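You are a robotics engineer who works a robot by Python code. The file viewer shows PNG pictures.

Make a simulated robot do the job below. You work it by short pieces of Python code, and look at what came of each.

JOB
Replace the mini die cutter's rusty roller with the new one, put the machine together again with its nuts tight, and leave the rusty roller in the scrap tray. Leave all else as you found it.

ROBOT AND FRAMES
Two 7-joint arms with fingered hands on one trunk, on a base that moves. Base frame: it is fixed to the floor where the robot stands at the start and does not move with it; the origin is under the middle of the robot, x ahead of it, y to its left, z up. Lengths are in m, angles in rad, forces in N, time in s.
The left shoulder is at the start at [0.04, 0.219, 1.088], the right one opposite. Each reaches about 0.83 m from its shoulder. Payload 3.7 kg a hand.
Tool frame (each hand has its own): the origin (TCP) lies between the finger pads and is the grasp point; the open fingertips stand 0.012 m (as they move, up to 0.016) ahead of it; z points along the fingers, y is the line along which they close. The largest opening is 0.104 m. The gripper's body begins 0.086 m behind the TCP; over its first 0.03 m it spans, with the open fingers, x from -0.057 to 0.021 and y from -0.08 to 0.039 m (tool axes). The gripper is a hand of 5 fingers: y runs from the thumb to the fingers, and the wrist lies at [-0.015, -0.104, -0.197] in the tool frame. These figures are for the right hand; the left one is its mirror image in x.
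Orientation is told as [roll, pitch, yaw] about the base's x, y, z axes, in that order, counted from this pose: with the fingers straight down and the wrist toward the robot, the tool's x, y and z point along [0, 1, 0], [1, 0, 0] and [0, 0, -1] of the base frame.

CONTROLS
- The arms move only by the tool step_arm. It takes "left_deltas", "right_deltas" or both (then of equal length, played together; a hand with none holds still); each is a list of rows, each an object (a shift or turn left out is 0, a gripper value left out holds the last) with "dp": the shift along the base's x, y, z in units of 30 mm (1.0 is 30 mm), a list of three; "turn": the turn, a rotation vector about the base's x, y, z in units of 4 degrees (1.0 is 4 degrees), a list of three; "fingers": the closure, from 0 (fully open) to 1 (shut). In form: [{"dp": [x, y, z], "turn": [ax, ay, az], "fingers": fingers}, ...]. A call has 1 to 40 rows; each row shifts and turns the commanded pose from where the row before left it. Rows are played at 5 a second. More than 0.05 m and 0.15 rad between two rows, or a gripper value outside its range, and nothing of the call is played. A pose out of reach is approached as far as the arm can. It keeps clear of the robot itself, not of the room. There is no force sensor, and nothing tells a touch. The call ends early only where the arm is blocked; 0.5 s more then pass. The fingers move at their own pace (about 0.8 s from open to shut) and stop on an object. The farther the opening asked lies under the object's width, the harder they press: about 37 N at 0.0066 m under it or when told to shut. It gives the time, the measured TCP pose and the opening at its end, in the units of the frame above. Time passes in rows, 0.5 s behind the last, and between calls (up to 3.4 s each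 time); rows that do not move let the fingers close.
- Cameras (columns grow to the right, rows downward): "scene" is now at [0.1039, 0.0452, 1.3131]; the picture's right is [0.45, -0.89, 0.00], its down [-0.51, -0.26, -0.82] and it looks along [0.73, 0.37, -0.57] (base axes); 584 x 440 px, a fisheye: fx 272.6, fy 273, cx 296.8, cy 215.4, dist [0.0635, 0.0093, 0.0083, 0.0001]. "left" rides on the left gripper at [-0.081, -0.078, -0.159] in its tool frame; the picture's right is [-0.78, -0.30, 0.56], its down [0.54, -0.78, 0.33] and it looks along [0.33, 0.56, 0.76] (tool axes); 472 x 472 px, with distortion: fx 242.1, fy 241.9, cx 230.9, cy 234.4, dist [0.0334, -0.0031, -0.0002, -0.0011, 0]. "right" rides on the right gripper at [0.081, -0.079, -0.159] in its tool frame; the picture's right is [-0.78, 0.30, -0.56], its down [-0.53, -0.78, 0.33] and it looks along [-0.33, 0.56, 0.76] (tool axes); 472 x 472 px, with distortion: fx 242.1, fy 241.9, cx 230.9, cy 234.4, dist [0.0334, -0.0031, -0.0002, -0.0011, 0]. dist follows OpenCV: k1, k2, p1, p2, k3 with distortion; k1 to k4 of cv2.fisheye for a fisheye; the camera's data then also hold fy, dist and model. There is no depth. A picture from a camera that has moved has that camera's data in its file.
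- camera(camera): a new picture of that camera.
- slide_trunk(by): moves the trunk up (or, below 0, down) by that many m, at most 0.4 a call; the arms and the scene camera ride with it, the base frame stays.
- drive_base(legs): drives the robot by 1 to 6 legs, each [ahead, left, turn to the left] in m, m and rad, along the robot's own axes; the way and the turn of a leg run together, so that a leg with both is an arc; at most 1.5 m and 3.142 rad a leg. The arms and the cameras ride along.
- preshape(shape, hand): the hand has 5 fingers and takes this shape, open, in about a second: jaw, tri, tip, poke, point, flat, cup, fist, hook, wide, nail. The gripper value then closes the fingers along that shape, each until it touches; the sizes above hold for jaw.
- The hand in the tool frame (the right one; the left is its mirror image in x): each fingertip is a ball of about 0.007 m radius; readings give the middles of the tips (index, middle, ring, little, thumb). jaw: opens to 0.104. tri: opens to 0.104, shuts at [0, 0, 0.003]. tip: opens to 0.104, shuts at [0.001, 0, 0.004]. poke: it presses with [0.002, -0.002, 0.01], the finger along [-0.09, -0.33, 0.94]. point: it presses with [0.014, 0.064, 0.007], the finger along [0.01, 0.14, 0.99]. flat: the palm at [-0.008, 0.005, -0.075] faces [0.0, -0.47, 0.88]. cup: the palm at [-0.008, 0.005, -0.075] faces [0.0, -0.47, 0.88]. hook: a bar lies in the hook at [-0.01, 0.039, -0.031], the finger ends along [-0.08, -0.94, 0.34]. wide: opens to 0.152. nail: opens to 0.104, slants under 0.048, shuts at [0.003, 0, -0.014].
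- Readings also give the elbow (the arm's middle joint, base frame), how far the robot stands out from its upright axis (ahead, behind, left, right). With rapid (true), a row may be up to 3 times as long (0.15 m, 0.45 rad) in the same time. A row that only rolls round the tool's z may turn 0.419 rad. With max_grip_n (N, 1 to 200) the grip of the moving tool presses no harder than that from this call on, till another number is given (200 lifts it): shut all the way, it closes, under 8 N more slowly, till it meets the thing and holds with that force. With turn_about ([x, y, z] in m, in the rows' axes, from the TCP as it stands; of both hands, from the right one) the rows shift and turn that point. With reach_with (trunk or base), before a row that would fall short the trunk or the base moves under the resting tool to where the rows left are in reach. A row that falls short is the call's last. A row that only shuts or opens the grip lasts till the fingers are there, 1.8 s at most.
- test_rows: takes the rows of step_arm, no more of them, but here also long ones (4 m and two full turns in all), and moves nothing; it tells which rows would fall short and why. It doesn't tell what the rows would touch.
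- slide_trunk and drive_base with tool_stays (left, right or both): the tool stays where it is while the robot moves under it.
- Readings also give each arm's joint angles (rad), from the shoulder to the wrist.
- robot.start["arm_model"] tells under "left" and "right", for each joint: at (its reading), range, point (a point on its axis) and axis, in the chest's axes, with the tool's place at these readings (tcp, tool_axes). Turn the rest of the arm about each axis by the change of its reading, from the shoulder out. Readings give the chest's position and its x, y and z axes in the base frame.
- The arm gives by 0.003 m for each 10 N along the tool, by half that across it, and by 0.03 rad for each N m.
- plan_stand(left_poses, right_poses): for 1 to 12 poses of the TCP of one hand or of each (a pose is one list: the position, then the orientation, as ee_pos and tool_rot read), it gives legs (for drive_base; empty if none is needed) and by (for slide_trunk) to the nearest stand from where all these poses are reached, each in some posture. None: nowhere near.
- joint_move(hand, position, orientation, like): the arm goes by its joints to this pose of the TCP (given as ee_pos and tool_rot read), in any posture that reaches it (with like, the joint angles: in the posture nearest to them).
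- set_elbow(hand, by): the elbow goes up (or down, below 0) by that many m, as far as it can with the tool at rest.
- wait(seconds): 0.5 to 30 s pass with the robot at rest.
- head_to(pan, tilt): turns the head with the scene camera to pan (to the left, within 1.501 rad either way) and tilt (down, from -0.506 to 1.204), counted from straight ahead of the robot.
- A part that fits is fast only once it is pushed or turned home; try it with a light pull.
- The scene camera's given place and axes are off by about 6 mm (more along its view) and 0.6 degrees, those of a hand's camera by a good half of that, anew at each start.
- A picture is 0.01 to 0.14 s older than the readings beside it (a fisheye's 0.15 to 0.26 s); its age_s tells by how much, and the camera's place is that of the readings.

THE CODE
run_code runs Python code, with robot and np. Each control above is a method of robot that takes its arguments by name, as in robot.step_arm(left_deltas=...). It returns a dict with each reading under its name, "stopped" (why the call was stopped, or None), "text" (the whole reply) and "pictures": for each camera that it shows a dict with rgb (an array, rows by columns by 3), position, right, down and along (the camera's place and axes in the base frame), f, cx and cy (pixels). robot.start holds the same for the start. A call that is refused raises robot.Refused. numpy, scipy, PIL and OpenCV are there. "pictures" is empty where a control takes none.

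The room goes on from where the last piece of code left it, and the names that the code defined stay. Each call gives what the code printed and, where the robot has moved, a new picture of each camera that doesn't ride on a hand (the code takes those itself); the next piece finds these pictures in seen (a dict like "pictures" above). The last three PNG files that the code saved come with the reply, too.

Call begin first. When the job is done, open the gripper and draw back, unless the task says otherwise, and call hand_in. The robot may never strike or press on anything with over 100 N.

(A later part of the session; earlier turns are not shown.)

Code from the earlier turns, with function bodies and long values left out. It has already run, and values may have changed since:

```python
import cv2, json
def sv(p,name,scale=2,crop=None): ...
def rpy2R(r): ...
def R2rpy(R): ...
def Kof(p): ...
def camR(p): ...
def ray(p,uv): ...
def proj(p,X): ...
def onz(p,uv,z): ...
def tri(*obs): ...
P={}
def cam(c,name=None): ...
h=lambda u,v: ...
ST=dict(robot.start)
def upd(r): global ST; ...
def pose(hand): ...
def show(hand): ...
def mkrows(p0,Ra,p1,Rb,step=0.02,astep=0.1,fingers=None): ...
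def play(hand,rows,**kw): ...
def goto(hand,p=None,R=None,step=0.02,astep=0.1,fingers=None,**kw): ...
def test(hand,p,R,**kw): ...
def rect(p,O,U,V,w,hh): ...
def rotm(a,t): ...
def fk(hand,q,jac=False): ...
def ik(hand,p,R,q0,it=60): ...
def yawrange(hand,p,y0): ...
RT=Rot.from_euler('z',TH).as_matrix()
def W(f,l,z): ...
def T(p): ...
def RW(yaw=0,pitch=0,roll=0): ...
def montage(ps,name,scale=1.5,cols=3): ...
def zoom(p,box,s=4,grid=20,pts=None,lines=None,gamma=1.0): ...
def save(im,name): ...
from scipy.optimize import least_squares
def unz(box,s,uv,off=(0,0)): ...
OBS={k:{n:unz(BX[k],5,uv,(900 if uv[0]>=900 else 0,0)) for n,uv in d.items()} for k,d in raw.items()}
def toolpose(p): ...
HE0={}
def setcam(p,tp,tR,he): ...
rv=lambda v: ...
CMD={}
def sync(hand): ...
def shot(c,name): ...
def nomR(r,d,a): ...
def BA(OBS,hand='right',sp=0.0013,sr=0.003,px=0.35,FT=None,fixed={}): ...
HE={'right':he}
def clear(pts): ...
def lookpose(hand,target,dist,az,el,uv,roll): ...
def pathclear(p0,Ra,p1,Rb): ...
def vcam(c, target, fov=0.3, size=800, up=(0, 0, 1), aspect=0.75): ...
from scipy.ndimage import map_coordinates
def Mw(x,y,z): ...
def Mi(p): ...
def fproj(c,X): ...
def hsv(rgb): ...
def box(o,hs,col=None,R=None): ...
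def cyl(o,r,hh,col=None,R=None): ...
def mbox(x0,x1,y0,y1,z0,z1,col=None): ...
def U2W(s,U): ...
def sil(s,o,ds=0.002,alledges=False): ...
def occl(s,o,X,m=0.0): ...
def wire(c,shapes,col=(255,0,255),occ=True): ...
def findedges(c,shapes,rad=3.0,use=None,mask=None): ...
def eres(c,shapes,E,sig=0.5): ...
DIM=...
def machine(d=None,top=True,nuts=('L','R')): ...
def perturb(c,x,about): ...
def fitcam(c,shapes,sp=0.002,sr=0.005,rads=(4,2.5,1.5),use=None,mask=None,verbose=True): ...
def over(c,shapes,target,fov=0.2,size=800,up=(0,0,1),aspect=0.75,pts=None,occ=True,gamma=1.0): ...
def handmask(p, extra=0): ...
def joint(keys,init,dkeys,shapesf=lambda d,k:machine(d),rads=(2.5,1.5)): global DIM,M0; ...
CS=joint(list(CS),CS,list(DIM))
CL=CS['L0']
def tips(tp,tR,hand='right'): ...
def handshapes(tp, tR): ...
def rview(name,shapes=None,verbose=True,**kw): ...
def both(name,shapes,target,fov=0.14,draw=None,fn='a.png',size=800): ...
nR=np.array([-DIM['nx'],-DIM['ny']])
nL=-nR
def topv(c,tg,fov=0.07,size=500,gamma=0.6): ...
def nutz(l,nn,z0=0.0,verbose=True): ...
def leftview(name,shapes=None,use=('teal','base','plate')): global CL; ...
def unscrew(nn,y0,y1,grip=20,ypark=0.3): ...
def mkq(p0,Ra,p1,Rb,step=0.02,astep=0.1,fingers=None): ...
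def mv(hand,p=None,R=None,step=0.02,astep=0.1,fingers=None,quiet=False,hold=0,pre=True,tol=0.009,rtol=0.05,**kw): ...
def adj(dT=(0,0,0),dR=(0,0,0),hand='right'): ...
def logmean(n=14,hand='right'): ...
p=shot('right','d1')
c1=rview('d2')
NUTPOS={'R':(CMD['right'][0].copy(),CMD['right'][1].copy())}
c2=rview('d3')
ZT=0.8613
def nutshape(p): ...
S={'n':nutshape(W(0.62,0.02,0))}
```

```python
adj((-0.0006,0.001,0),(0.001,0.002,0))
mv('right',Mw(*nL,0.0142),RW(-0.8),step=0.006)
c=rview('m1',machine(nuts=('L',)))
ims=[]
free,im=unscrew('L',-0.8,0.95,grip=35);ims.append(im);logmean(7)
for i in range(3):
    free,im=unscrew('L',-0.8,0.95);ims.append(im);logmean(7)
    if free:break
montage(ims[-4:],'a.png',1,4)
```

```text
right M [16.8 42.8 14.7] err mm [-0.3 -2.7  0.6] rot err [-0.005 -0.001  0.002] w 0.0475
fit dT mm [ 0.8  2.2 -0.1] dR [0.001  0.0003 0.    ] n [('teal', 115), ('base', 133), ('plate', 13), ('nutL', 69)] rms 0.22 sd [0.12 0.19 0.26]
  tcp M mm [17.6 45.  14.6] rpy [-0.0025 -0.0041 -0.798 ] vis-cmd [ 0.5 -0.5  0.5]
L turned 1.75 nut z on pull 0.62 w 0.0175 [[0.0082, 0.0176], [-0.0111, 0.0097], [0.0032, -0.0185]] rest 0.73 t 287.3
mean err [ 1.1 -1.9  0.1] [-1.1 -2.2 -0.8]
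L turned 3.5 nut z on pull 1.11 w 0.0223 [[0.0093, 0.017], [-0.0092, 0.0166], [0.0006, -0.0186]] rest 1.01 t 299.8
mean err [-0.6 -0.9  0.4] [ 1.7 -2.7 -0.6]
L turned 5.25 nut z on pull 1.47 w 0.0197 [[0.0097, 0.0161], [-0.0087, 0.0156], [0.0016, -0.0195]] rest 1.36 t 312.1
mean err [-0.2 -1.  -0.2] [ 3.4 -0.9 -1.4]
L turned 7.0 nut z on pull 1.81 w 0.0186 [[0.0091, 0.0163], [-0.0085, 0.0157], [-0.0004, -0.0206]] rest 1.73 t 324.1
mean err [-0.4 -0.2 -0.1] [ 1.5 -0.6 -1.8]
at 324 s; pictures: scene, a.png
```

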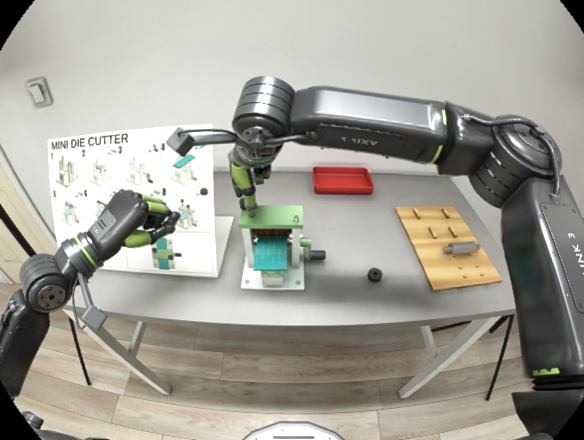

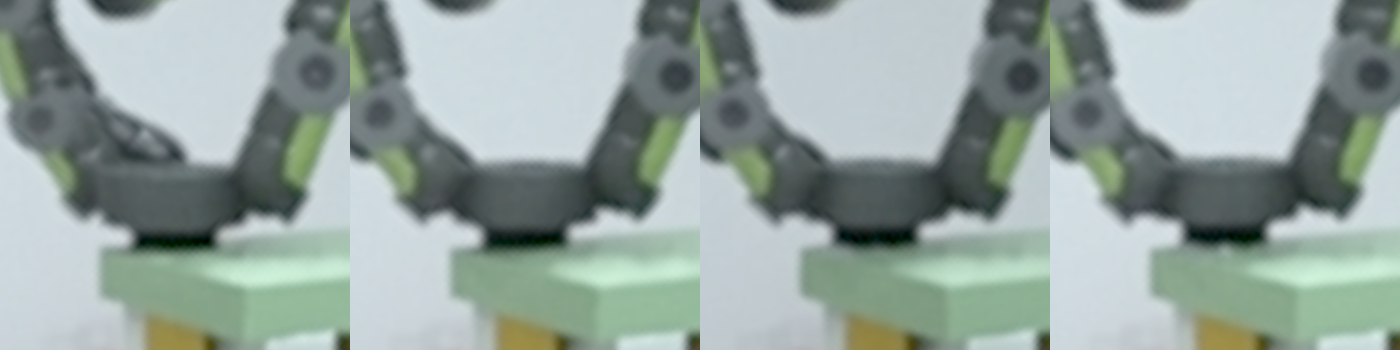

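```python
def relfit(name,shapes):
    q=dict(CL);q['rgb']=P[name]['rgb'];return fitcam(q,shapes,0.001,0.002,(2.5,1.5),use=('teal','base','plate'),verbose=False)
for k in('L0','Lh2','Lh4','Lm0'):
    l=relfit(k,machine(nuts=()));print(k,'tight baseline L,R',nutz(l,'L'),nutz(l,'R'))
ims=[]
for i in range(12):
    free,im=unscrew('L',-0.8,0.95);ims.append(im)
    if free:break
logmean(14)
montage(ims[-4:],'a.png',1,4)
```

```text
L0 tight baseline L,R -0.07 -0.09
Lh2 tight baseline L,R 0.01 -0.03
Lh4 tight baseline L,R -0.03 -0.09
Lm0 tight baseline L,R 0.16 0.0
L turned 8.75 nut z on pull 2.18 w 0.0183 [[0.0081, 0.0144], [-0.0098, 0.0158], [0.0008, -0.0193]] rest 2.0 t 336.0
L turned 10.5 nut z on pull 2.46 w 0.0191 [[0.0075, 0.0153], [-0.0092, 0.0165], [-0.0013, -0.0187]] rest 2.39 t 347.7
L turned 12.25 nut z on pull 2.89 w 0.0213 [[0.0086, 0.0173], [-0.0088, 0.0159], [0.0012, -0.0192]] rest 2.77 t 360.1
L turned 14.0 nut z on pull 3.24 w 0.0178 [[0.009, 0.0165], [-0.008, 0.0158], [-0.0007, -0.019]] rest 3.1 t 371.8
L turned 15.75 nut z on pull 3.61 w 0.0188 [[0.01, 0.0155], [-0.009, 0.0172], [0.0006, -0.019]] rest 3.49 t 383.5
L turned 17.5 nut z on pull 3.99 w 0.02 [[0.0089, 0.0153], [-0.0091, 0.0174], [0.0003, -0.0192]] rest 3.88 t 395.4
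L turned 19.25 nut z on pull 4.28 w 0.0194 [[0.0082, 0.0161], [-0.0098, 0.0178], [0.0005, -0.0181]] rest 4.25 t 407.6
L turned 21.0 nut z on pull 4.63 w 0.0191 [[0.0092, 0.0155], [-0.009, 0.0172], [0.0017, -0.0192]] rest 4.58 t 419.7
L turned 22.75 nut z on pull 5.02 w 0.0171 [[0.009, 0.0156], [-0.0083, 0.0158], [-0.0009, -0.0203]] rest 4.92 t 431.7
L turned 24.5 nut z on pull 7.13 w 0.0163 [[0.0099, 0.0135], [-0.0085, 0.0154], [-0.0007, -0.0199]] mean err [-0.8 -0.5  0.1] [ 3.1  0.5 -1.5]
at 440 s; pictures: scene, a.png
```

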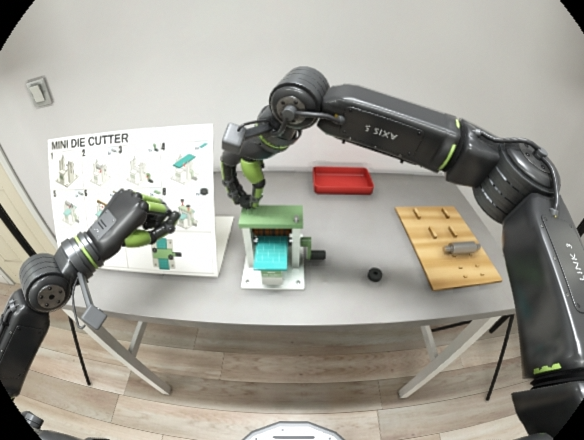

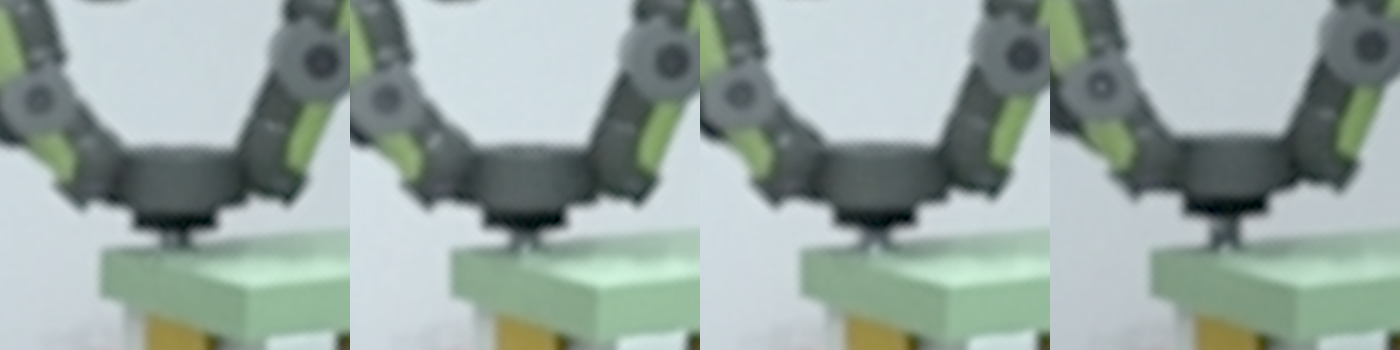

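```python
mv('right',Mw(*nL,0.038),step=0.002)
c,l=both('m7',machine(nuts=()),Mw(*nL,0.018),0.1,size=600)
mv('right',Mw(*nL,0.06))
mv('right',W(0.71,0.02,1.05),RW(0.6))
mv('right',W(0.71,0.02,0.885))
for z in (0.879,0.8765,0.8745):
    mv('right',W(0.71,0.02,z),step=0.002)
mv('right',fingers=0.55,hold=2)
c1=rview('d4')
NUTPOS['L']=(CMD['right'][0].copy(),CMD['right'][1].copy())
mv('right',W(0.71,0.02,0.93),step=0.015)
c2=rview('d5')
S={'n':nutshape(W(0.71,0.02,0)),'n2':nutshape(W(0.62,0.02,0))}
montage([over(c,S,S['n']['o'],0.2,600) for c in(c1,c2)],'b.png',1,2)
```

```text
right M [17.5 44.7 37. ] err mm [ 0.4 -0.8 -1.1] rot err [ 0.002  0.003 -0.005] w 0.0172
fit dT mm [1.1 1.3 0.1] dR [-0.0008  0.0006  0.0006] n [('teal', 69), ('base', 88), ('plate', 140)] rms 0.22 sd [0.16 0.12 0.25]
  tcp M mm [18.6 46.  37.1] rpy [0.004  0.001  0.9456] vis-cmd [ 1.4  0.5 -1. ]
right M [17.2 44.6 60.2] err mm [ 0.1 -0.9  0.2] rot err [ 0.002  0.003 -0.005] w 0.0171
right M [  44.2 -207.5   58.4] err mm [-1.1 -0.9  0.2] rot err [0.002 0.002 0.002] w 0.0172
right M [  45.2 -207.9 -105.9] err mm [-0.1 -1.3  0.9] rot err [0.002 0.002 0.002] w 0.0174
right M [  43.9 -208.  -111.9] err mm [-1.4 -1.5  0.9] rot err [0.001 0.001 0.002] w 0.0163
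right M [  45.2 -206.8 -115.7] err mm [-0.1 -0.2 -0.5] rot err [0.002 0.002 0.002] w 0.0162
right M [  45.2 -208.8 -116.9] err mm [-0.1 -2.2  0.4] rot err [0.002 0.001 0.002] w 0.0167
right M [  45.1 -207.2 -117. ] err mm [-0.2 -0.6  0.3] rot err [0.002 0.002 0.002] w 0.0478
right M [  44.  -206.4  -63.5] err mm [-1.3  0.1 -1.7] rot err [0.002 0.002 0.002] w 0.0478
at 454 s; pictures: scene, a.png, b.png
```

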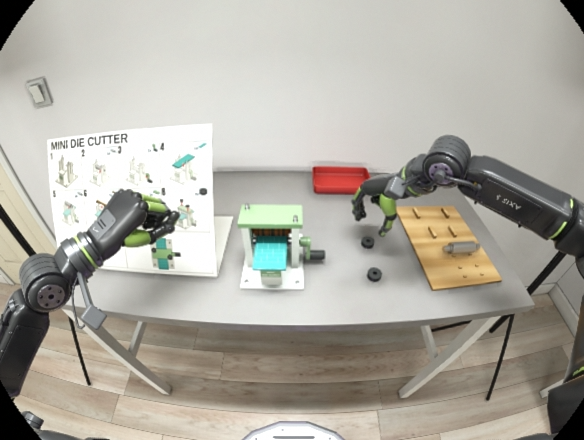

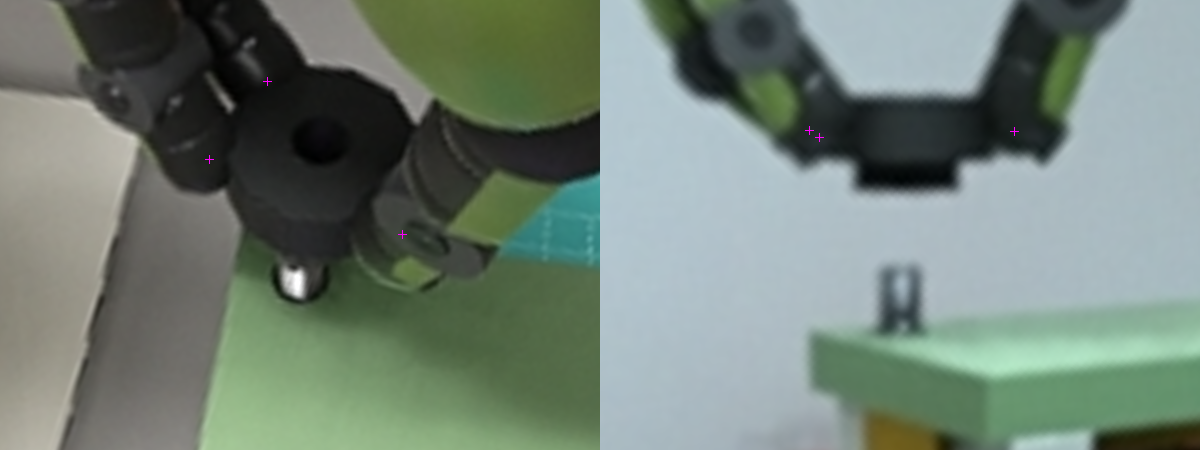

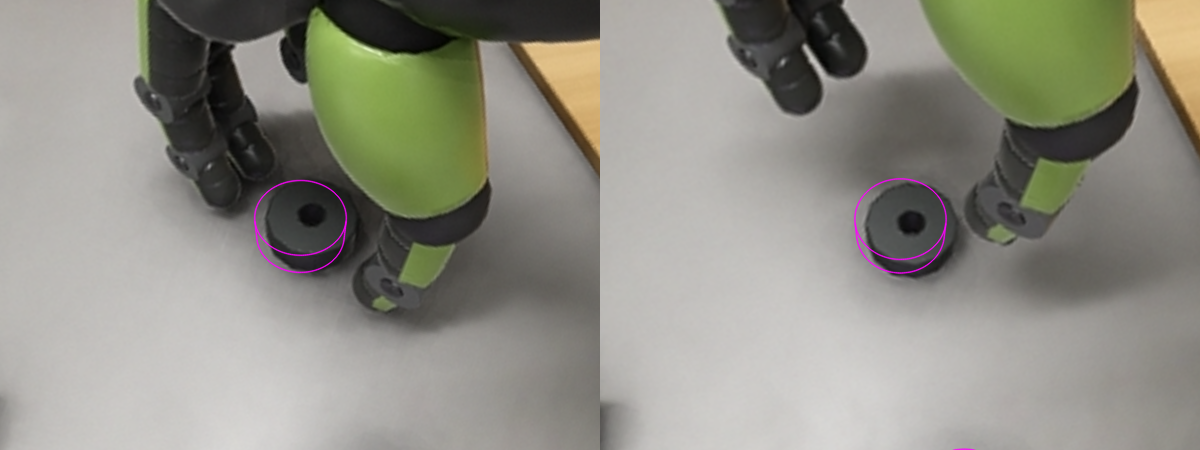

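```python
views=[(0.72,-0.04,0.98,-0.3,0,0),(0.80,-0.2,0.97,0,0,0),(0.80,-0.27,0.96,-0.5,0,0),(0.74,-0.19,0.96,0,0,0)]
for i,v in enumerate(views):
    try: mv('right',W(*v[:3]),RW(*v[3:]),step=0.025,astep=0.12)
    except RuntimeError as e: print(str(e)[:300]);continue
    rview('e%d'%i); print(ST['right_joint angles'],T(ST['right_elbow']))
montage([P['e%d'%i] for i in range(4) if 'e%d'%i in P],'a.png',1.6,2)
```

```text
right M [  54.9 -268.1  -10.6] err mm [-0.6 -1.4  1.1] rot err [ 0.004 -0.007  0.   ] w 0.0478
[1.794, 0.845, -1.574, 1.85, -2.009, 1.503, -1.841] [ 0.4442 -0.2644  1.1421]
right M [ 136.  -428.2  -22.7] err mm [ 0.6 -1.4 -0.8] rot err [ 0.005 -0.003 -0.002] w 0.0478
[1.693, 0.981, -1.506, 1.309, -1.763, 1.131, -2.78] [ 0.4157 -0.2906  1.1162]
right M [ 134.1 -497.9  -32.8] err mm [-1.3 -1.1 -1. ] rot err [ 0.003 -0.001  0.001] w 0.0478
[1.719, 0.981, -1.592, 1.243, -1.979, 1.227, -2.328] [ 0.4128 -0.2928  1.1188]
right M [  75.8 -417.8  -31.2] err mm [ 0.4 -1.   0.6] rot err [-0.    -0.005 -0.005] w 0.0478
[1.702, 1.157, -1.534, 1.63, -1.822, 1.147, -2.616] [ 0.3663 -0.3187  1.1134]
at 462 s; pictures: scene, a.png
```

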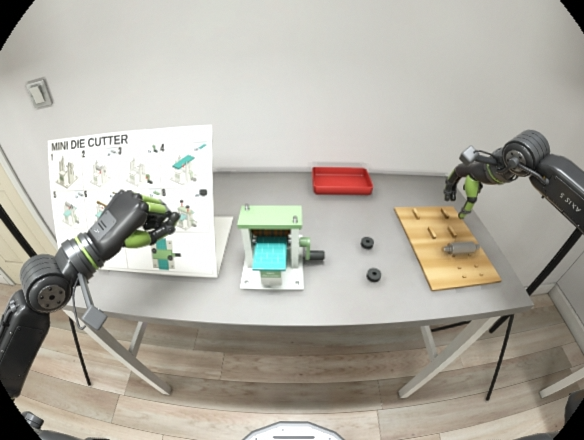

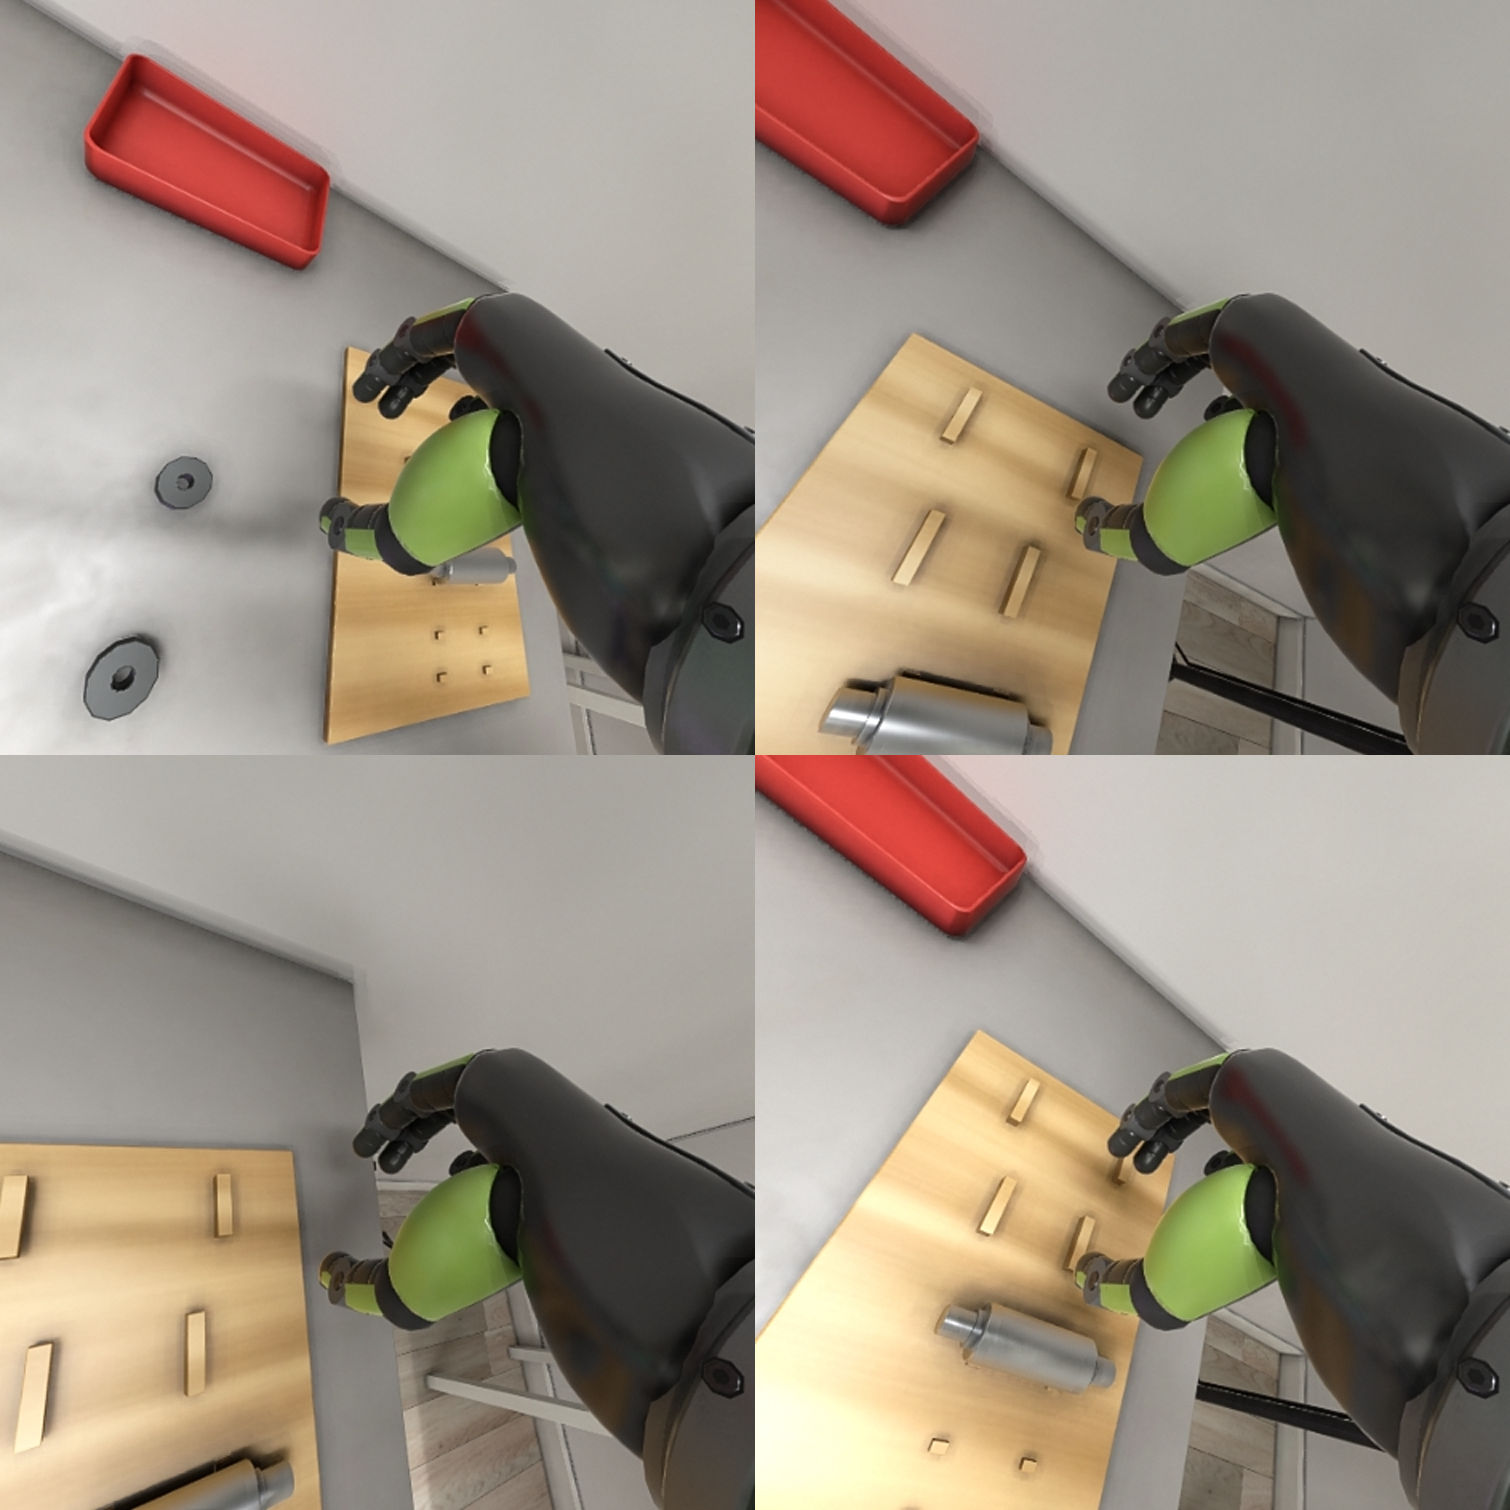

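```python
g=lambda u,v,ox=0,oy=0:np.array([(u-ox+0.5)/1.6-0.5,(v-oy+0.5)/1.6-0.5])
O2={k:dict(v) for k,v in OBS.items() if k[0]=='b'}
O2['e0']={'B_BL':g(347,346),'B_FL':g(328,743),'B_FR':g(530,696),'B_k1':g(440,635),'B_k2':g(442,677),'B_k3':g(484,630),'B_k4':g(487,670),'tBL':g(135,55),'tFL':g(87,133),'tFR':g(317,252),'tBR':g(329,175)}
O2['e1']={'B_BL':g(913,334,755),'B_Afr':g(909,585,755),'B_Abr':g(946,514,755),'B_Bfr':g(1020,616,755),'B_Bbr':g(1041,550,755),'B_Cfr':g(956,440,755),'B_Cbr':g(982,391,755),'B_BR':g(1143,457,755),'tFR':g(900,202,755),'tBR':g(977,133,755)}
O2['e2']={'B_Afr':g(42,1444,0,755),'B_Abr':g(52,1343,0,755),'B_Bfr':g(204,1392,0,755),'B_Bbr':g(205,1312,0,755),'B_Dfr':g(233,1234,0,755),'B_BR':g(292,1151,0,755),'B_Cfr':g(18,1257,0,755),'B_Cbr':g(28,1176,0,755)}
O2['e3']={'B_BL':g(978,1030,755,755),'B_Afr':g(996,1235,755,755),'B_Cfr':g(1023,1121,755,755),'B_k1':g(938,1446,755,755),'B_k3':g(1028,1465,755,755),'tFR':g(963,908,755,755),'tBR':g(1025,856,755,755)}
O2['b0']['tBL']=np.array([54,3]);del O2['b0']['tBL']
O2['r1']=None;del O2['r1']
O2['h4']={'tBL':(np.array([709,670])-[590,590]+0.5)/1.25-0.5,'tFL':(np.array([741,745])-[590,590]+0.5)/1.25-0.5,'tFR':(np.array([846,743])-[590,590]+0.5)/1.25-0.5}
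sav=HE0['right'];HE0['right']=HE['right']
_,cb,XB=BA(O2,px=0.7,sr=0.002,sp=0.001)
HE0['right']=sav
for n in XB: print(n,T(XB[n]))
```

```text
cost 107.99067824467073 115 he [-0.0007  0.0009  0.     -0.0007  0.0003  0.0016] sd [0.001  0.001  0.002  0.003  0.0031 0.0025]
[[-0.0009 -0.0007  0.0006 -0.0001  0.0002 -0.0008]
 [-0.0003  0.0004  0.0002 -0.0004  0.0003  0.0013]
 [ 0.0009 -0.0007  0.0004 -0.0002 -0.0006 -0.0017]
 [-0.0006  0.0003 -0.0001 -0.0001  0.0002 -0.0007]
 [ 0.0009  0.0009 -0.0012 -0.0001 -0.0004  0.0043]
 [-0.0008  0.0001  0.001   0.0012 -0.0002 -0.0007]
 [ 0.0012  0.0004  0.0002  0.0003 -0.0002  0.0004]
 [-0.      0.     -0.001  -0.     -0.0001 -0.0009]
 [-0.0003 -0.0006 -0.0001  0.0002  0.0009 -0.0018]]
B_Abr [ 0.7571 -0.1594  0.8806]
B_Afr [ 0.7218 -0.1613  0.8829]
B_BL [ 0.8453 -0.0874  0.8719]
B_BR [ 0.8546 -0.2769  0.8699]
B_Bbr [ 0.7595 -0.219   0.8832]
B_Bfr [ 0.7247 -0.22    0.885 ]
B_Cbr [ 0.8294 -0.1413  0.8826]
B_Cfr [ 0.7938 -0.1433  0.8836]
B_Dfr [ 0.7975 -0.2311  0.8853]
B_FL [ 0.5771 -0.0989  0.8702]
B_FR [ 0.5847 -0.288   0.8713]
B_k1 [ 0.6281 -0.1876  0.8726]
B_k2 [ 0.6027 -0.1888  0.873 ]
B_k3 [ 0.6303 -0.2357  0.873 ]
B_k4 [ 0.6046 -0.2371  0.8725]
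tBL [1.0033 0.1244 0.8983]
tBR [ 1.0051 -0.0371  0.8964]
tFL [0.9056 0.126  0.9002]
tFR [ 0.9096 -0.036   0.8945]
at 462 s; pictures: none, as the robot has not moved
```

```python
mv('right',W(0.70,-0.05,1.05),RW(0),step=0.025)
mv('right',fingers=0.27,hold=1)
mv('right',Mw(0,0,0.05),RW(0),step=0.025)
c=rview('p0',machine(nuts=()));print(ST['right_fingertips'])
mv('right',Mw(0,0,0.02),RW(0),step=0.01)
c=rview('p1',machine(nuts=()))
mv('right',Mw(0,0,-0.001),RW(0),step=0.006)
c,l=both('p2',machine(nuts=()),Mw(0,0,0),0.18);logmean(3)
```

```text
right M [  34.  -277.9   58.2] err mm [-1.4 -1.2 -0. ] rot err [-0.001  0.002  0.002] w 0.0478
right M [  34.  -278.    58.1] err mm [-1.5 -1.3 -0.1] rot err [-0.001  0.002  0.002] w 0.075
right M [-0.1 -0.1 49.1] err mm [ 0. -0. -1.] rot err [-0.     0.003  0.001] w 0.075
fit dT mm [ 1.4  0.7 -0.4] dR [ 0.     -0.001  -0.0003] n [('teal', 138), ('base', 108), ('plate', 124)] rms 0.21 sd [0.16 0.17 0.28]
  tcp M mm [ 1.3  0.6 48.7] rpy [0.     0.002  0.0007] vis-cmd [ 1.5  0.7 -1.4]
[[0.0101, 0.0452, 0.0039], [-0.0089, 0.0453, 0.004], [-0.0248, -0.0067, -0.0562], [-0.0357, -0.0083, -0.0617], [-0.0002, -0.0455, 0.0032]]
right M [ 0.2  0.6 21.1] err mm [0.3 0.6 1. ] rot err [0.001 0.003 0.003] w 0.075
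fit dT mm [ 1.4 -0.4 -1.8] dR [-0.0007 -0.0008 -0.0005] n [('teal', 113), ('base', 113), ('plate', 114)] rms 0.24 sd [0.13 0.14 0.26]
  tcp M mm [ 1.6  0.2 19.3] rpy [0.0003 0.0022 0.0025] vis-cmd [ 1.8  0.2 -0.8]
right M [-1.8 -0.1  0.4] err mm [-1.6 -0.1  1.3] rot err [0.001 0.003 0.003] w 0.075
fit dT mm [ 1.9 -0.3 -1.9] dR [-0.0008 -0.0008 -0.0001] n [('teal', 100), ('base', 113), ('plate', 107)] rms 0.28 sd [0.12 0.13 0.24]
  tcp M mm [ 0.2 -0.4 -1.5] rpy [0.0002 0.0022 0.0029] vis-cmd [ 0.3 -0.4 -0.6]
mean err [-0.4  0.2  0.4] [0.6 3.3 2.5]
at 471 s; pictures: scene, a.png
```

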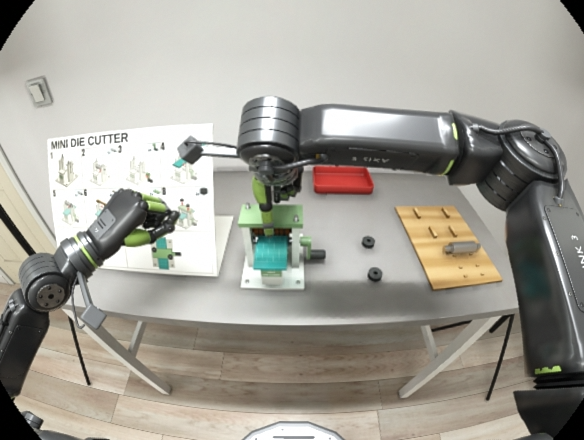

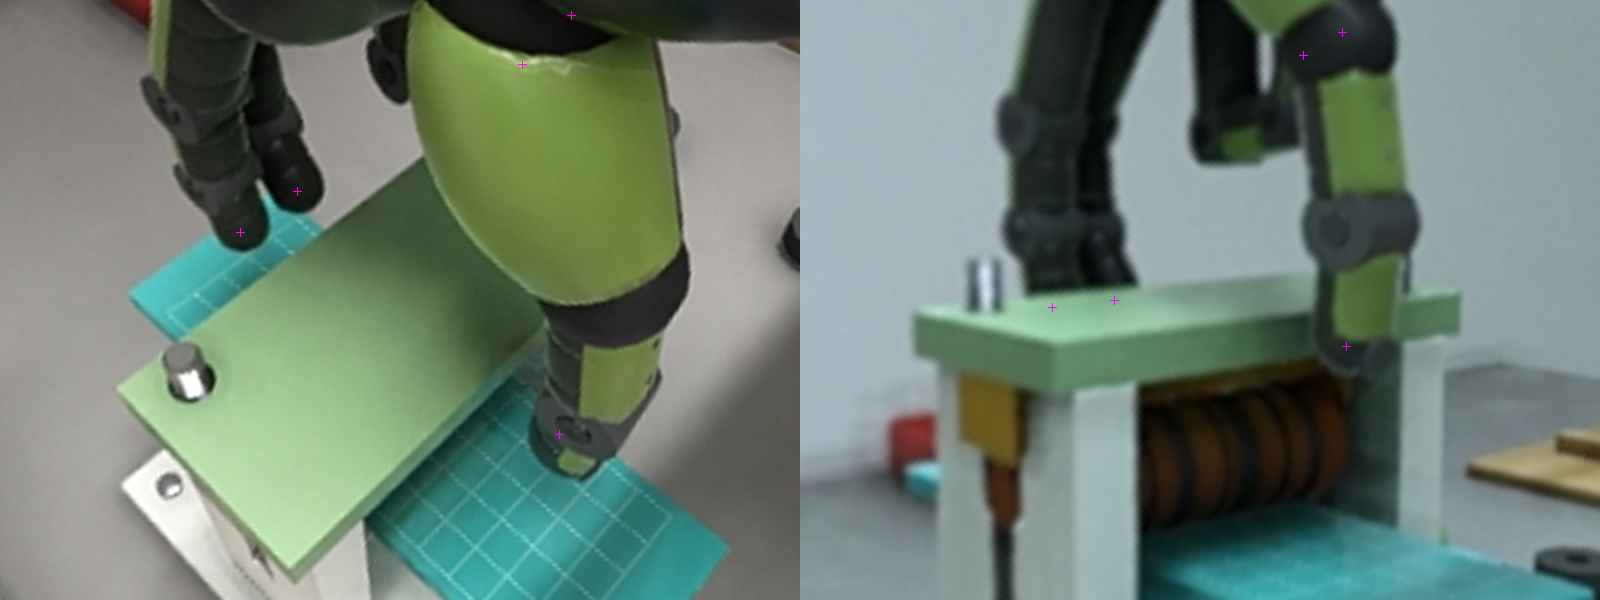

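```python
def leftview(name,shapes=None,use=('teal','base','plate')):
    p=shot('left',name);q=dict(CL);q['rgb']=p['rgb']
    q=fitcam(q,shapes or machine(),0.0007,0.0015,(2.5,1.5),use=use,verbose=False);CS[name]=q;return q
def fitobj(cams,make,static,x0=None,sp=0.003,sr=0.03,rads=(4,2.5,1.5),verbose=True):
    # make(x)-> dict of shapes of the moving part, x = 6 pose offsets (table frame)
    x=np.zeros(6) if x0 is None else np.array(x0,float);xi=x.copy()
    for rad in rads:
        use=list(make(x));Es=[findedges(c,{**static,**make(x)},rad,use,handmask(c) ) for c in cams]
        s=least_squares(lambda x:np.concatenate([(x-xi)[:3]/sp,(x-xi)[3:]/sr]+[eres(c,make(x),E) for c,E in zip(cams,Es)]),x,x_scale=1e-3);x=s.x
    if verbose: print('obj mm',np.round(x[:3]*1e3,1),'rot',np.round(x[3:],4),'n',[sum(len(e[1]) for e in E) for E in Es],'rms',np.round(np.sqrt(np.mean(s.fun[6:]**2)),2),'sd',np.round(np.sqrt(np.diag(np.linalg.inv(s.jac.T@s.jac)))*1e3,1))
    return x
def plate_at(x):
    R=RT@rv(x[3:]);return {'plate':box(Mw(*x[:3])+R@np.array([0,0,-DIM['pt']/2]),[DIM['px'],DIM['py'],DIM['pt']/2],'green',R)}
def look(name,static,make=None,x0=None,target=None,fov=0.18,size=800,fn='a.png',draw=True,**kw):
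    occ={k:dict(v,col=None) for k,v in make(np.array(x0,float)).items()} if make else {}
    c=rview(name,{**static,**occ});l=leftview('L'+name,{**static,**occ,**handshapes(c['tp'],c['tR'])})
    x=None;D={}
    if make:
        x=fitobj([c,l],make,{**static,**handshapes(c['tp'],c['tR'])},x0,**kw);D=make(x)
        print('  part - tcp mm',np.round((x[:3]-Mi(c['tp']))*1e3,1))
    if target is None: target=c['tp']
    if fn: montage([over(q,D if draw else None,target,fov,size) for q in(c,l)],fn,1,2)
    return c,l,x
OPEN=machine(top=False,nuts=())
c,l,x=look('p2b',OPEN,plate_at,[0,0,0,0,0,0],fn=None)
mv('right',fingers=1.0,hold=3,max_grip_n=20);print(ST['right_fingertips'])
c,l,x=look('p3',OPEN,plate_at,[0,0,0,0,0,0],fn=None)
mv('right',Mw(0,0,0.005),step=0.002)
c,l,x=look('p4',OPEN,plate_at,[0,0,0.006,0,0,0])
```

```text
fit dT mm [ 2.1 -0.3 -1.7] dR [-0.0008  0.0002 -0.0007] n [('teal', 100), ('base', 113)] rms 0.21 sd [0.14 0.17 0.36]
  tcp M mm [ 0.3 -0.4 -1.3] rpy [0.0002 0.0032 0.0023] vis-cmd [ 0.5 -0.4 -0.4]
obj mm [ 0.2 -1.3  0.2] rot [-0.0001  0.0021 -0.0007] n [106, 121] rms 0.3 sd [0.2 0.1 0.2 4.1 5.2 4.2]
  part - tcp mm [-0.1 -0.9  1.5]
right M [-1.7 -0.   0.4] err mm [-1.6 -0.   1.3] rot err [0.001 0.003 0.003] w 0.0458
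[[0.0086, 0.0311, 0.0033], [-0.0094, 0.0303, 0.0042], [-0.0253, -0.0063, -0.0637], [-0.0363, -0.0073, -0.0685], [-0.0001, -0.0316, 0.0029]]
fit dT mm [ 1.9 -0.6 -1.5] dR [-0.0008  0.0005 -0.0005] n [('teal', 114), ('base', 113)] rms 0.21 sd [0.14 0.17 0.32]
  tcp M mm [ 0.1 -0.6 -1.1] rpy [0.0002 0.0035 0.0025] vis-cmd [ 0.2 -0.6 -0.2]
obj mm [-0.4 -1.2  0. ] rot [0.0004 0.004  0.0013] n [78, 98] rms 0.33 sd [0.2 0.1 0.2 3.8 6.3 4.9]
  part - tcp mm [-0.5 -0.6  1.1]
right M [ 0.2 -1.   5.4] err mm [ 0.3 -1.   0.3] rot err [0.001 0.003 0.003] w 0.0455
fit dT mm [ 0.4  0.5 -1.3] dR [-0.0005  0.0003 -0.0007] n [('teal', 114), ('base', 113)] rms 0.22 sd [0.15 0.18 0.32]
  tcp M mm [ 0.6 -0.5  4.1] rpy [0.0005 0.0033 0.0023] vis-cmd [ 0.8 -0.5 -1. ]
obj mm [-0.1 -1.1  5.1] rot [-0.0025 -0.0032  0.002 ] n [82, 94] rms 0.34 sd [0.2 0.1 0.2 4.  6.4 5.1]
  part - tcp mm [-0.7 -0.6  1. ]
at 474 s; pictures: scene, a.png
```

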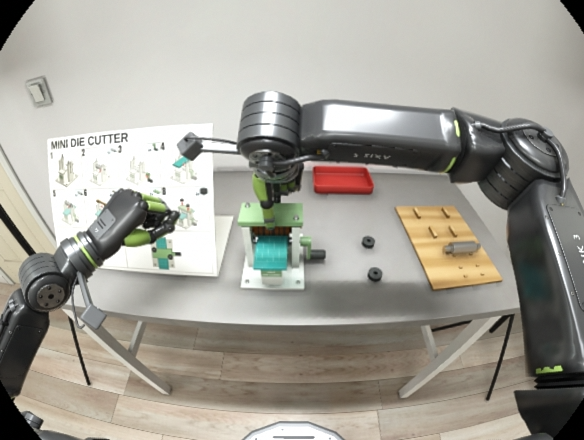

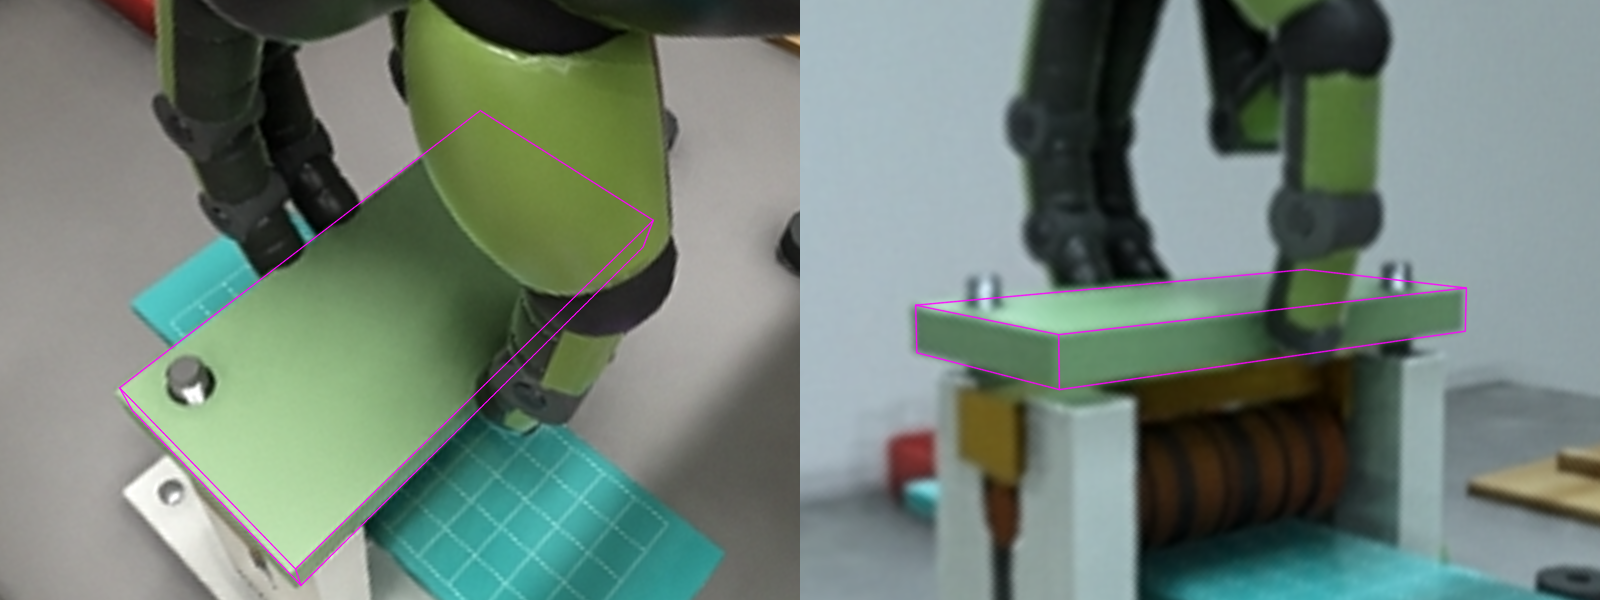

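```python
mv('right',Mw(0,0,0.016),step=0.002)
c,l,x=look('p5',OPEN,plate_at,[0,-0.001,0.017,0,0,0],fn=None)
mv('right',Mw(0,0,0.028),step=0.002)
c,l,x=look('p6',OPEN,plate_at,[0,-0.001,0.029,0,0,0])
```

```text
right M [-0.8  0.9 17.3] err mm [-0.7  0.9  1.4] rot err [0.001 0.003 0.003] w 0.0455
fit dT mm [ 1.7 -0.6 -1.7] dR [-0.0007  0.0001 -0.0005] n [('teal', 105), ('base', 115)] rms 0.18 sd [0.16 0.19 0.35]
  tcp M mm [ 0.8  0.3 15.6] rpy [0.0003 0.0031 0.0025] vis-cmd [ 1.   0.3 -0.3]
obj mm [ 0.1 -0.3 16.7] rot [-0.0007 -0.0001  0.0028] n [81, 106] rms 0.27 sd [0.2 0.1 0.2 3.4 5.4 4.9]
  part - tcp mm [-0.7 -0.6  1.1]
right M [ 0.2 -0.5 28.1] err mm [ 0.3 -0.5  0.2] rot err [0.001 0.003 0.003] w 0.0455
fit dT mm [ 0.3  0.2 -0.7] dR [-0.0003  0.0001 -0.0005] n [('teal', 104), ('base', 114)] rms 0.18 sd [0.18 0.21 0.36]
  tcp M mm [ 0.5 -0.3 27.4] rpy [0.0007 0.0031 0.0025] vis-cmd [ 0.6 -0.3 -0.5]
obj mm [-0.2 -0.8 28.4] rot [0.0024 0.0061 0.0039] n [79, 106] rms 0.32 sd [0.2 0.1 0.2 3.7 6.8 5. ]
  part - tcp mm [-0.7 -0.5  1. ]
at 477 s; pictures: scene, a.png
```

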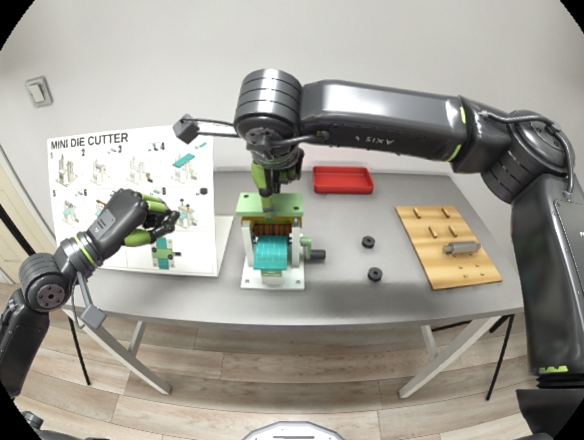

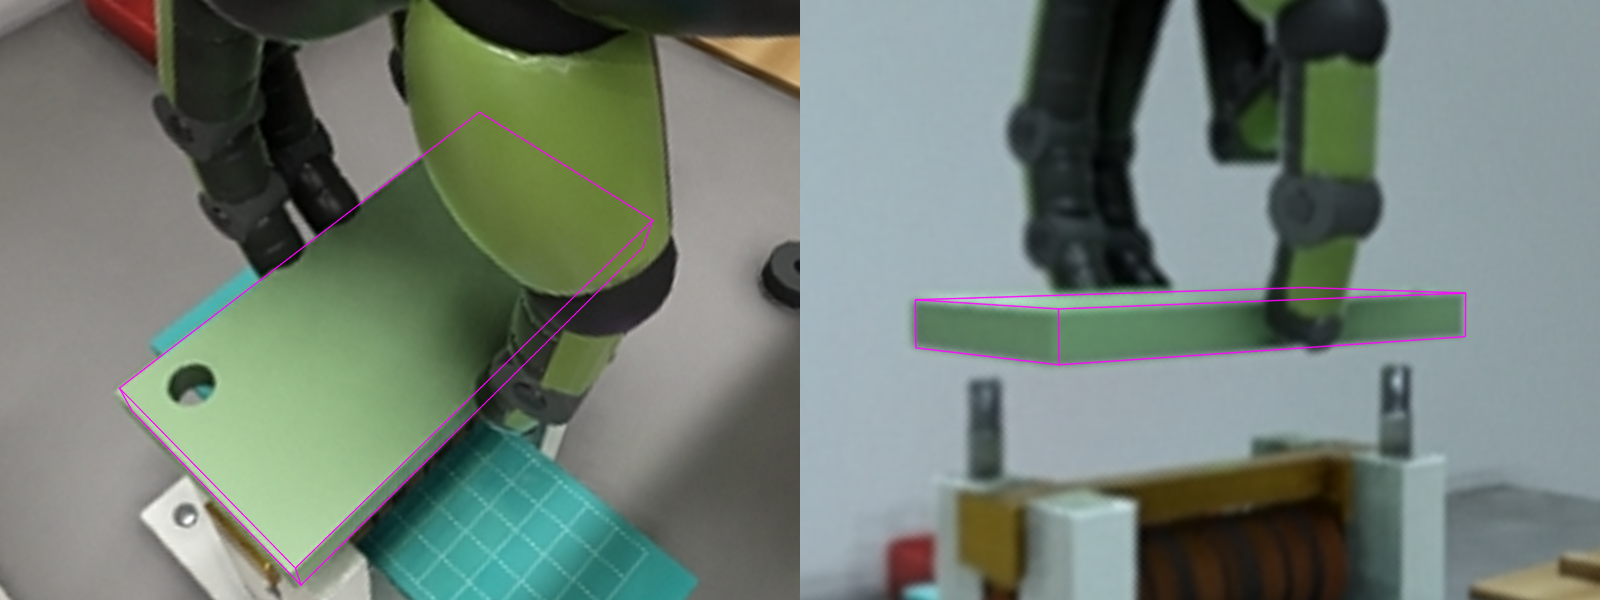

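```python
mv('right',Mw(0,0,0.05))
YB=0.043
mv('right',W(0.8135,-0.1825,1.0),RW(YB),step=0.02)
mv('right',W(0.8135,-0.1825,0.915),step=0.015);print(ST['right_joint angles'])
c=rview('p7')
BO=np.array([0.8135,-0.1825,0.0]);RB=RT@rv([0,0,YB])
def rails(): 
    return {n:box(W(f,l,0.877),[0.018,0.004,0.006],None,RB) for n,(f,l) in dict(A=(0.7393,-0.156),B=(0.742,-0.2155),C=(0.8115,-0.138),D=(0.8153,-0.227)).items()}
save(over(c,rails(),W(0.80,-0.17,0.883),0.22,900),'a.png')
for z in (0.900,0.897,0.8945,0.8925):
    mv('right',W(0.8135,-0.1825,z),step=0.003)
```

```text
right M [ 0.6 -2.3 52.2] err mm [ 0.7 -2.3  2.1] rot err [0.001 0.003 0.003] w 0.0455
right M [ 148.5 -409.6   10.7] err mm [-0.5 -0.3  2.6] rot err [ 0.    -0.005 -0.005] w 0.0452
right M [ 147.8 -410.6  -77.7] err mm [-1.2 -1.3 -0.9] rot err [ 0.    -0.005 -0.005] w 0.0452
[1.602, 0.944, -1.546, 1.295, -1.787, 1.005, -2.773]
right M [ 149.1 -409.8  -91.3] err mm [ 0.1 -0.6  0.5] rot err [ 0.    -0.005 -0.005] w 0.0452
right M [ 149.5 -411.3  -94.9] err mm [ 0.5 -2.  -0.1] rot err [ 0.002 -0.005 -0.005] w 0.0452
right M [ 149.9 -409.1  -96.2] err mm [0.9 0.2 1. ] rot err [ 0.    -0.005 -0.005] w 0.0452
right M [ 149.7 -410.3 -101.4] err mm [ 0.7 -1.  -2.1] rot err [ 0.    -0.004 -0.005] w 0.0452
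at 489 s; pictures: scene, a.png
```

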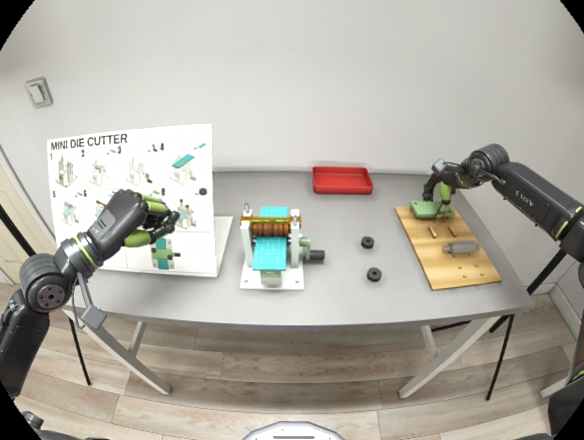

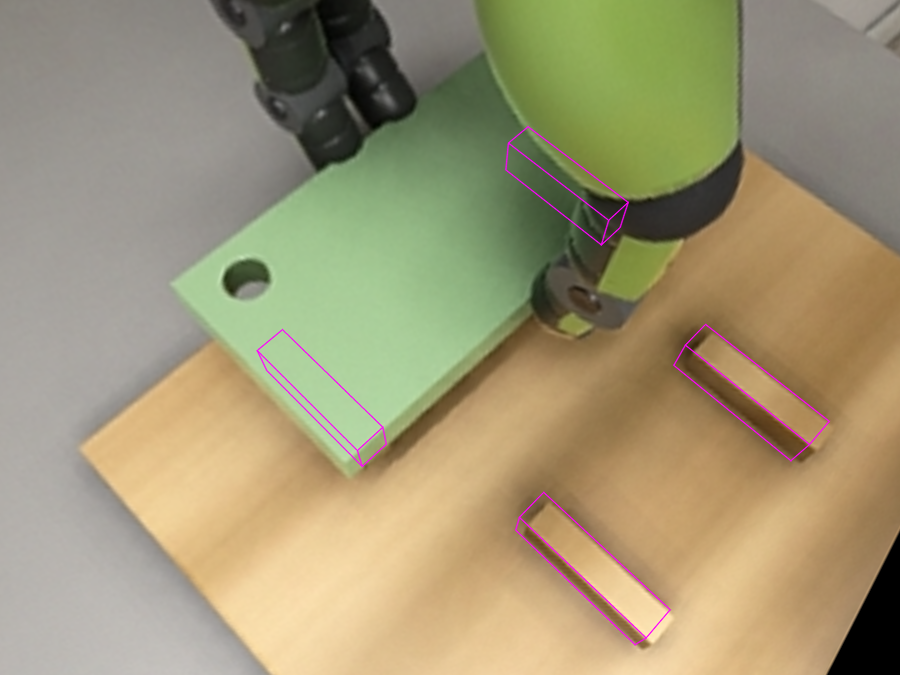

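```python
def hp_(im):
    g_=np.log(cv2.cvtColor(im,cv2.COLOR_RGB2GRAY).astype(np.float32)+8)
    return cv2.GaussianBlur(g_,(0,0),1.0)-cv2.GaussianBlur(g_,(0,0),5)
def flow(c1,p2,z=0.868,excl=(110,160,472,472),x0=(0,0,0)):
    A=hp_(c1['rgb']);B=hp_(p2['rgb'])
    gm=np.hypot(*np.gradient(A));m=gm>0.006;m[:6]=m[-6:]=False;m[:,:6]=m[:,-6:]=False
    m[excl[1]:excl[3],excl[0]:excl[2]]=False
    v,u=np.nonzero(m);Xw=onz(c1,np.c_[u,v],z);Q=Xw@RT
    ok=(Q[:,0]>0.505)&(Q[:,0]<1.02)&(Q[:,1]>-0.33)&(Q[:,1]<0.6)&(ray(c1,np.c_[u,v])[:,2]<-0.2);u,v,Xw=u[ok],v[ok],Xw[ok]
    def res(x):
        uv=fproj(c1,Xw-RT@x);return map_coordinates(B,[uv[:,1],uv[:,0]],order=1,mode='nearest')-A[v,u]
    s=least_squares(res,np.array(x0,float),loss='soft_l1',f_scale=0.02,diff_step=None,x_scale=1e-3,jac=lambda x:np.array([(res(x+d)-res(x-d))/2e-4 for d in np.eye(3)*1e-4]).T)
    return s.x
def stepdown(dz=0.0015,n=4,thr=0.45,**kw):
    c=rview('sd')
    for i in range(n):
        mv('right',CMD['right'][0]-np.array([0,0,dz]),step=0.003,quiet=True)
        c2=rview('sd');x=flow(c,c2,**kw);c=c2
        print('cmd z',round(CMD['right'][0][2],4),'moved mm',np.round(x*1e3,2),'read',ST['right_ee_pos'][2])
        if -x[2]<thr*dz: return True
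    return False
print(stepdown(n=3))
sv(P['sd'],'right.png',1.5)
```

```text
cmd z 0.891 moved mm [-0.14 -1.31 -1.93] read 0.8907
cmd z 0.8895 moved mm [ 0.63  0.32 -0.93] read 0.8904
cmd z 0.888 moved mm [ 0.05 -0.07 -0.56] read 0.8891
True
at 490 s; pictures: scene, right.png
```

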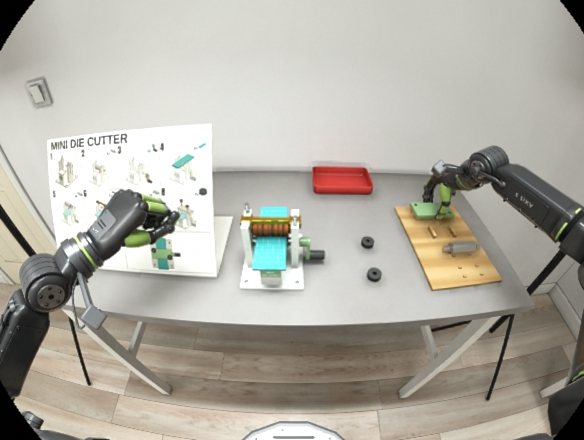

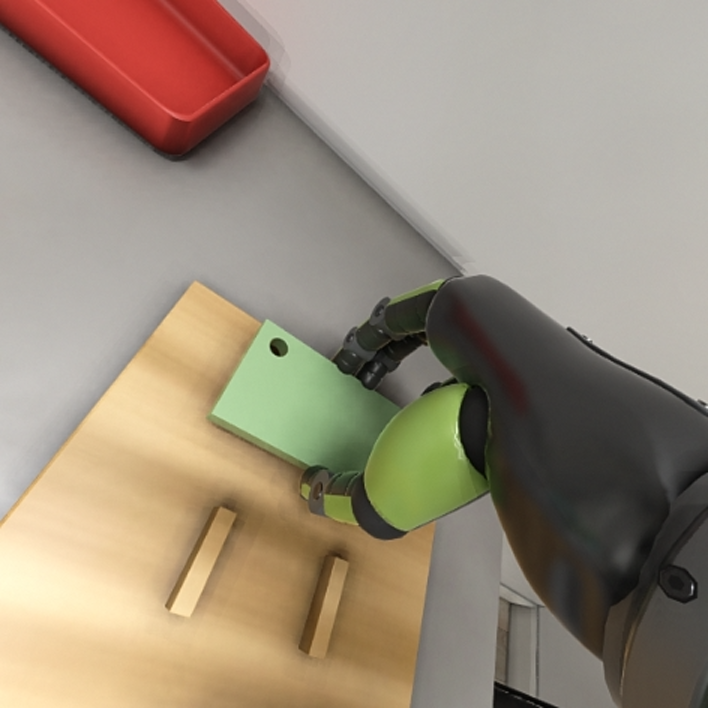

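```python
print(stepdown(n=1))
mv('right',W(0.8135,-0.1825,0.889),step=0.003)
c0_=rview('p8a')
mv('right',fingers=0.27,hold=2)
c1=rview('p8');PLATEPOS=(CMD['right'][0].copy(),CMD['right'][1].copy())
mv('right',W(0.8135,-0.1825,0.94),step=0.012)
c2=rview('p9')
montage([over(c,None,W(0.8135,-0.17,0.89),0.18,600) for c in(c0_,c1,c2)],'a.png',1,3)
```

```text
cmd z 0.8865 moved mm [-0.58  0.55  0.09] read 0.8888
True
right M [ 149.3 -409.4 -102.7] err mm [ 0.3 -0.1  0.2] rot err [ 0.    -0.003 -0.005] w 0.0452
right M [ 149.4 -409.5 -103. ] err mm [ 0.4 -0.2 -0.1] rot err [ 0.    -0.005 -0.005] w 0.078
right M [ 149.6 -410.4  -51.8] err mm [ 0.6 -1.1  0.1] rot err [ 0.    -0.005 -0.005] w 0.078
at 494 s; pictures: scene, a.png
```

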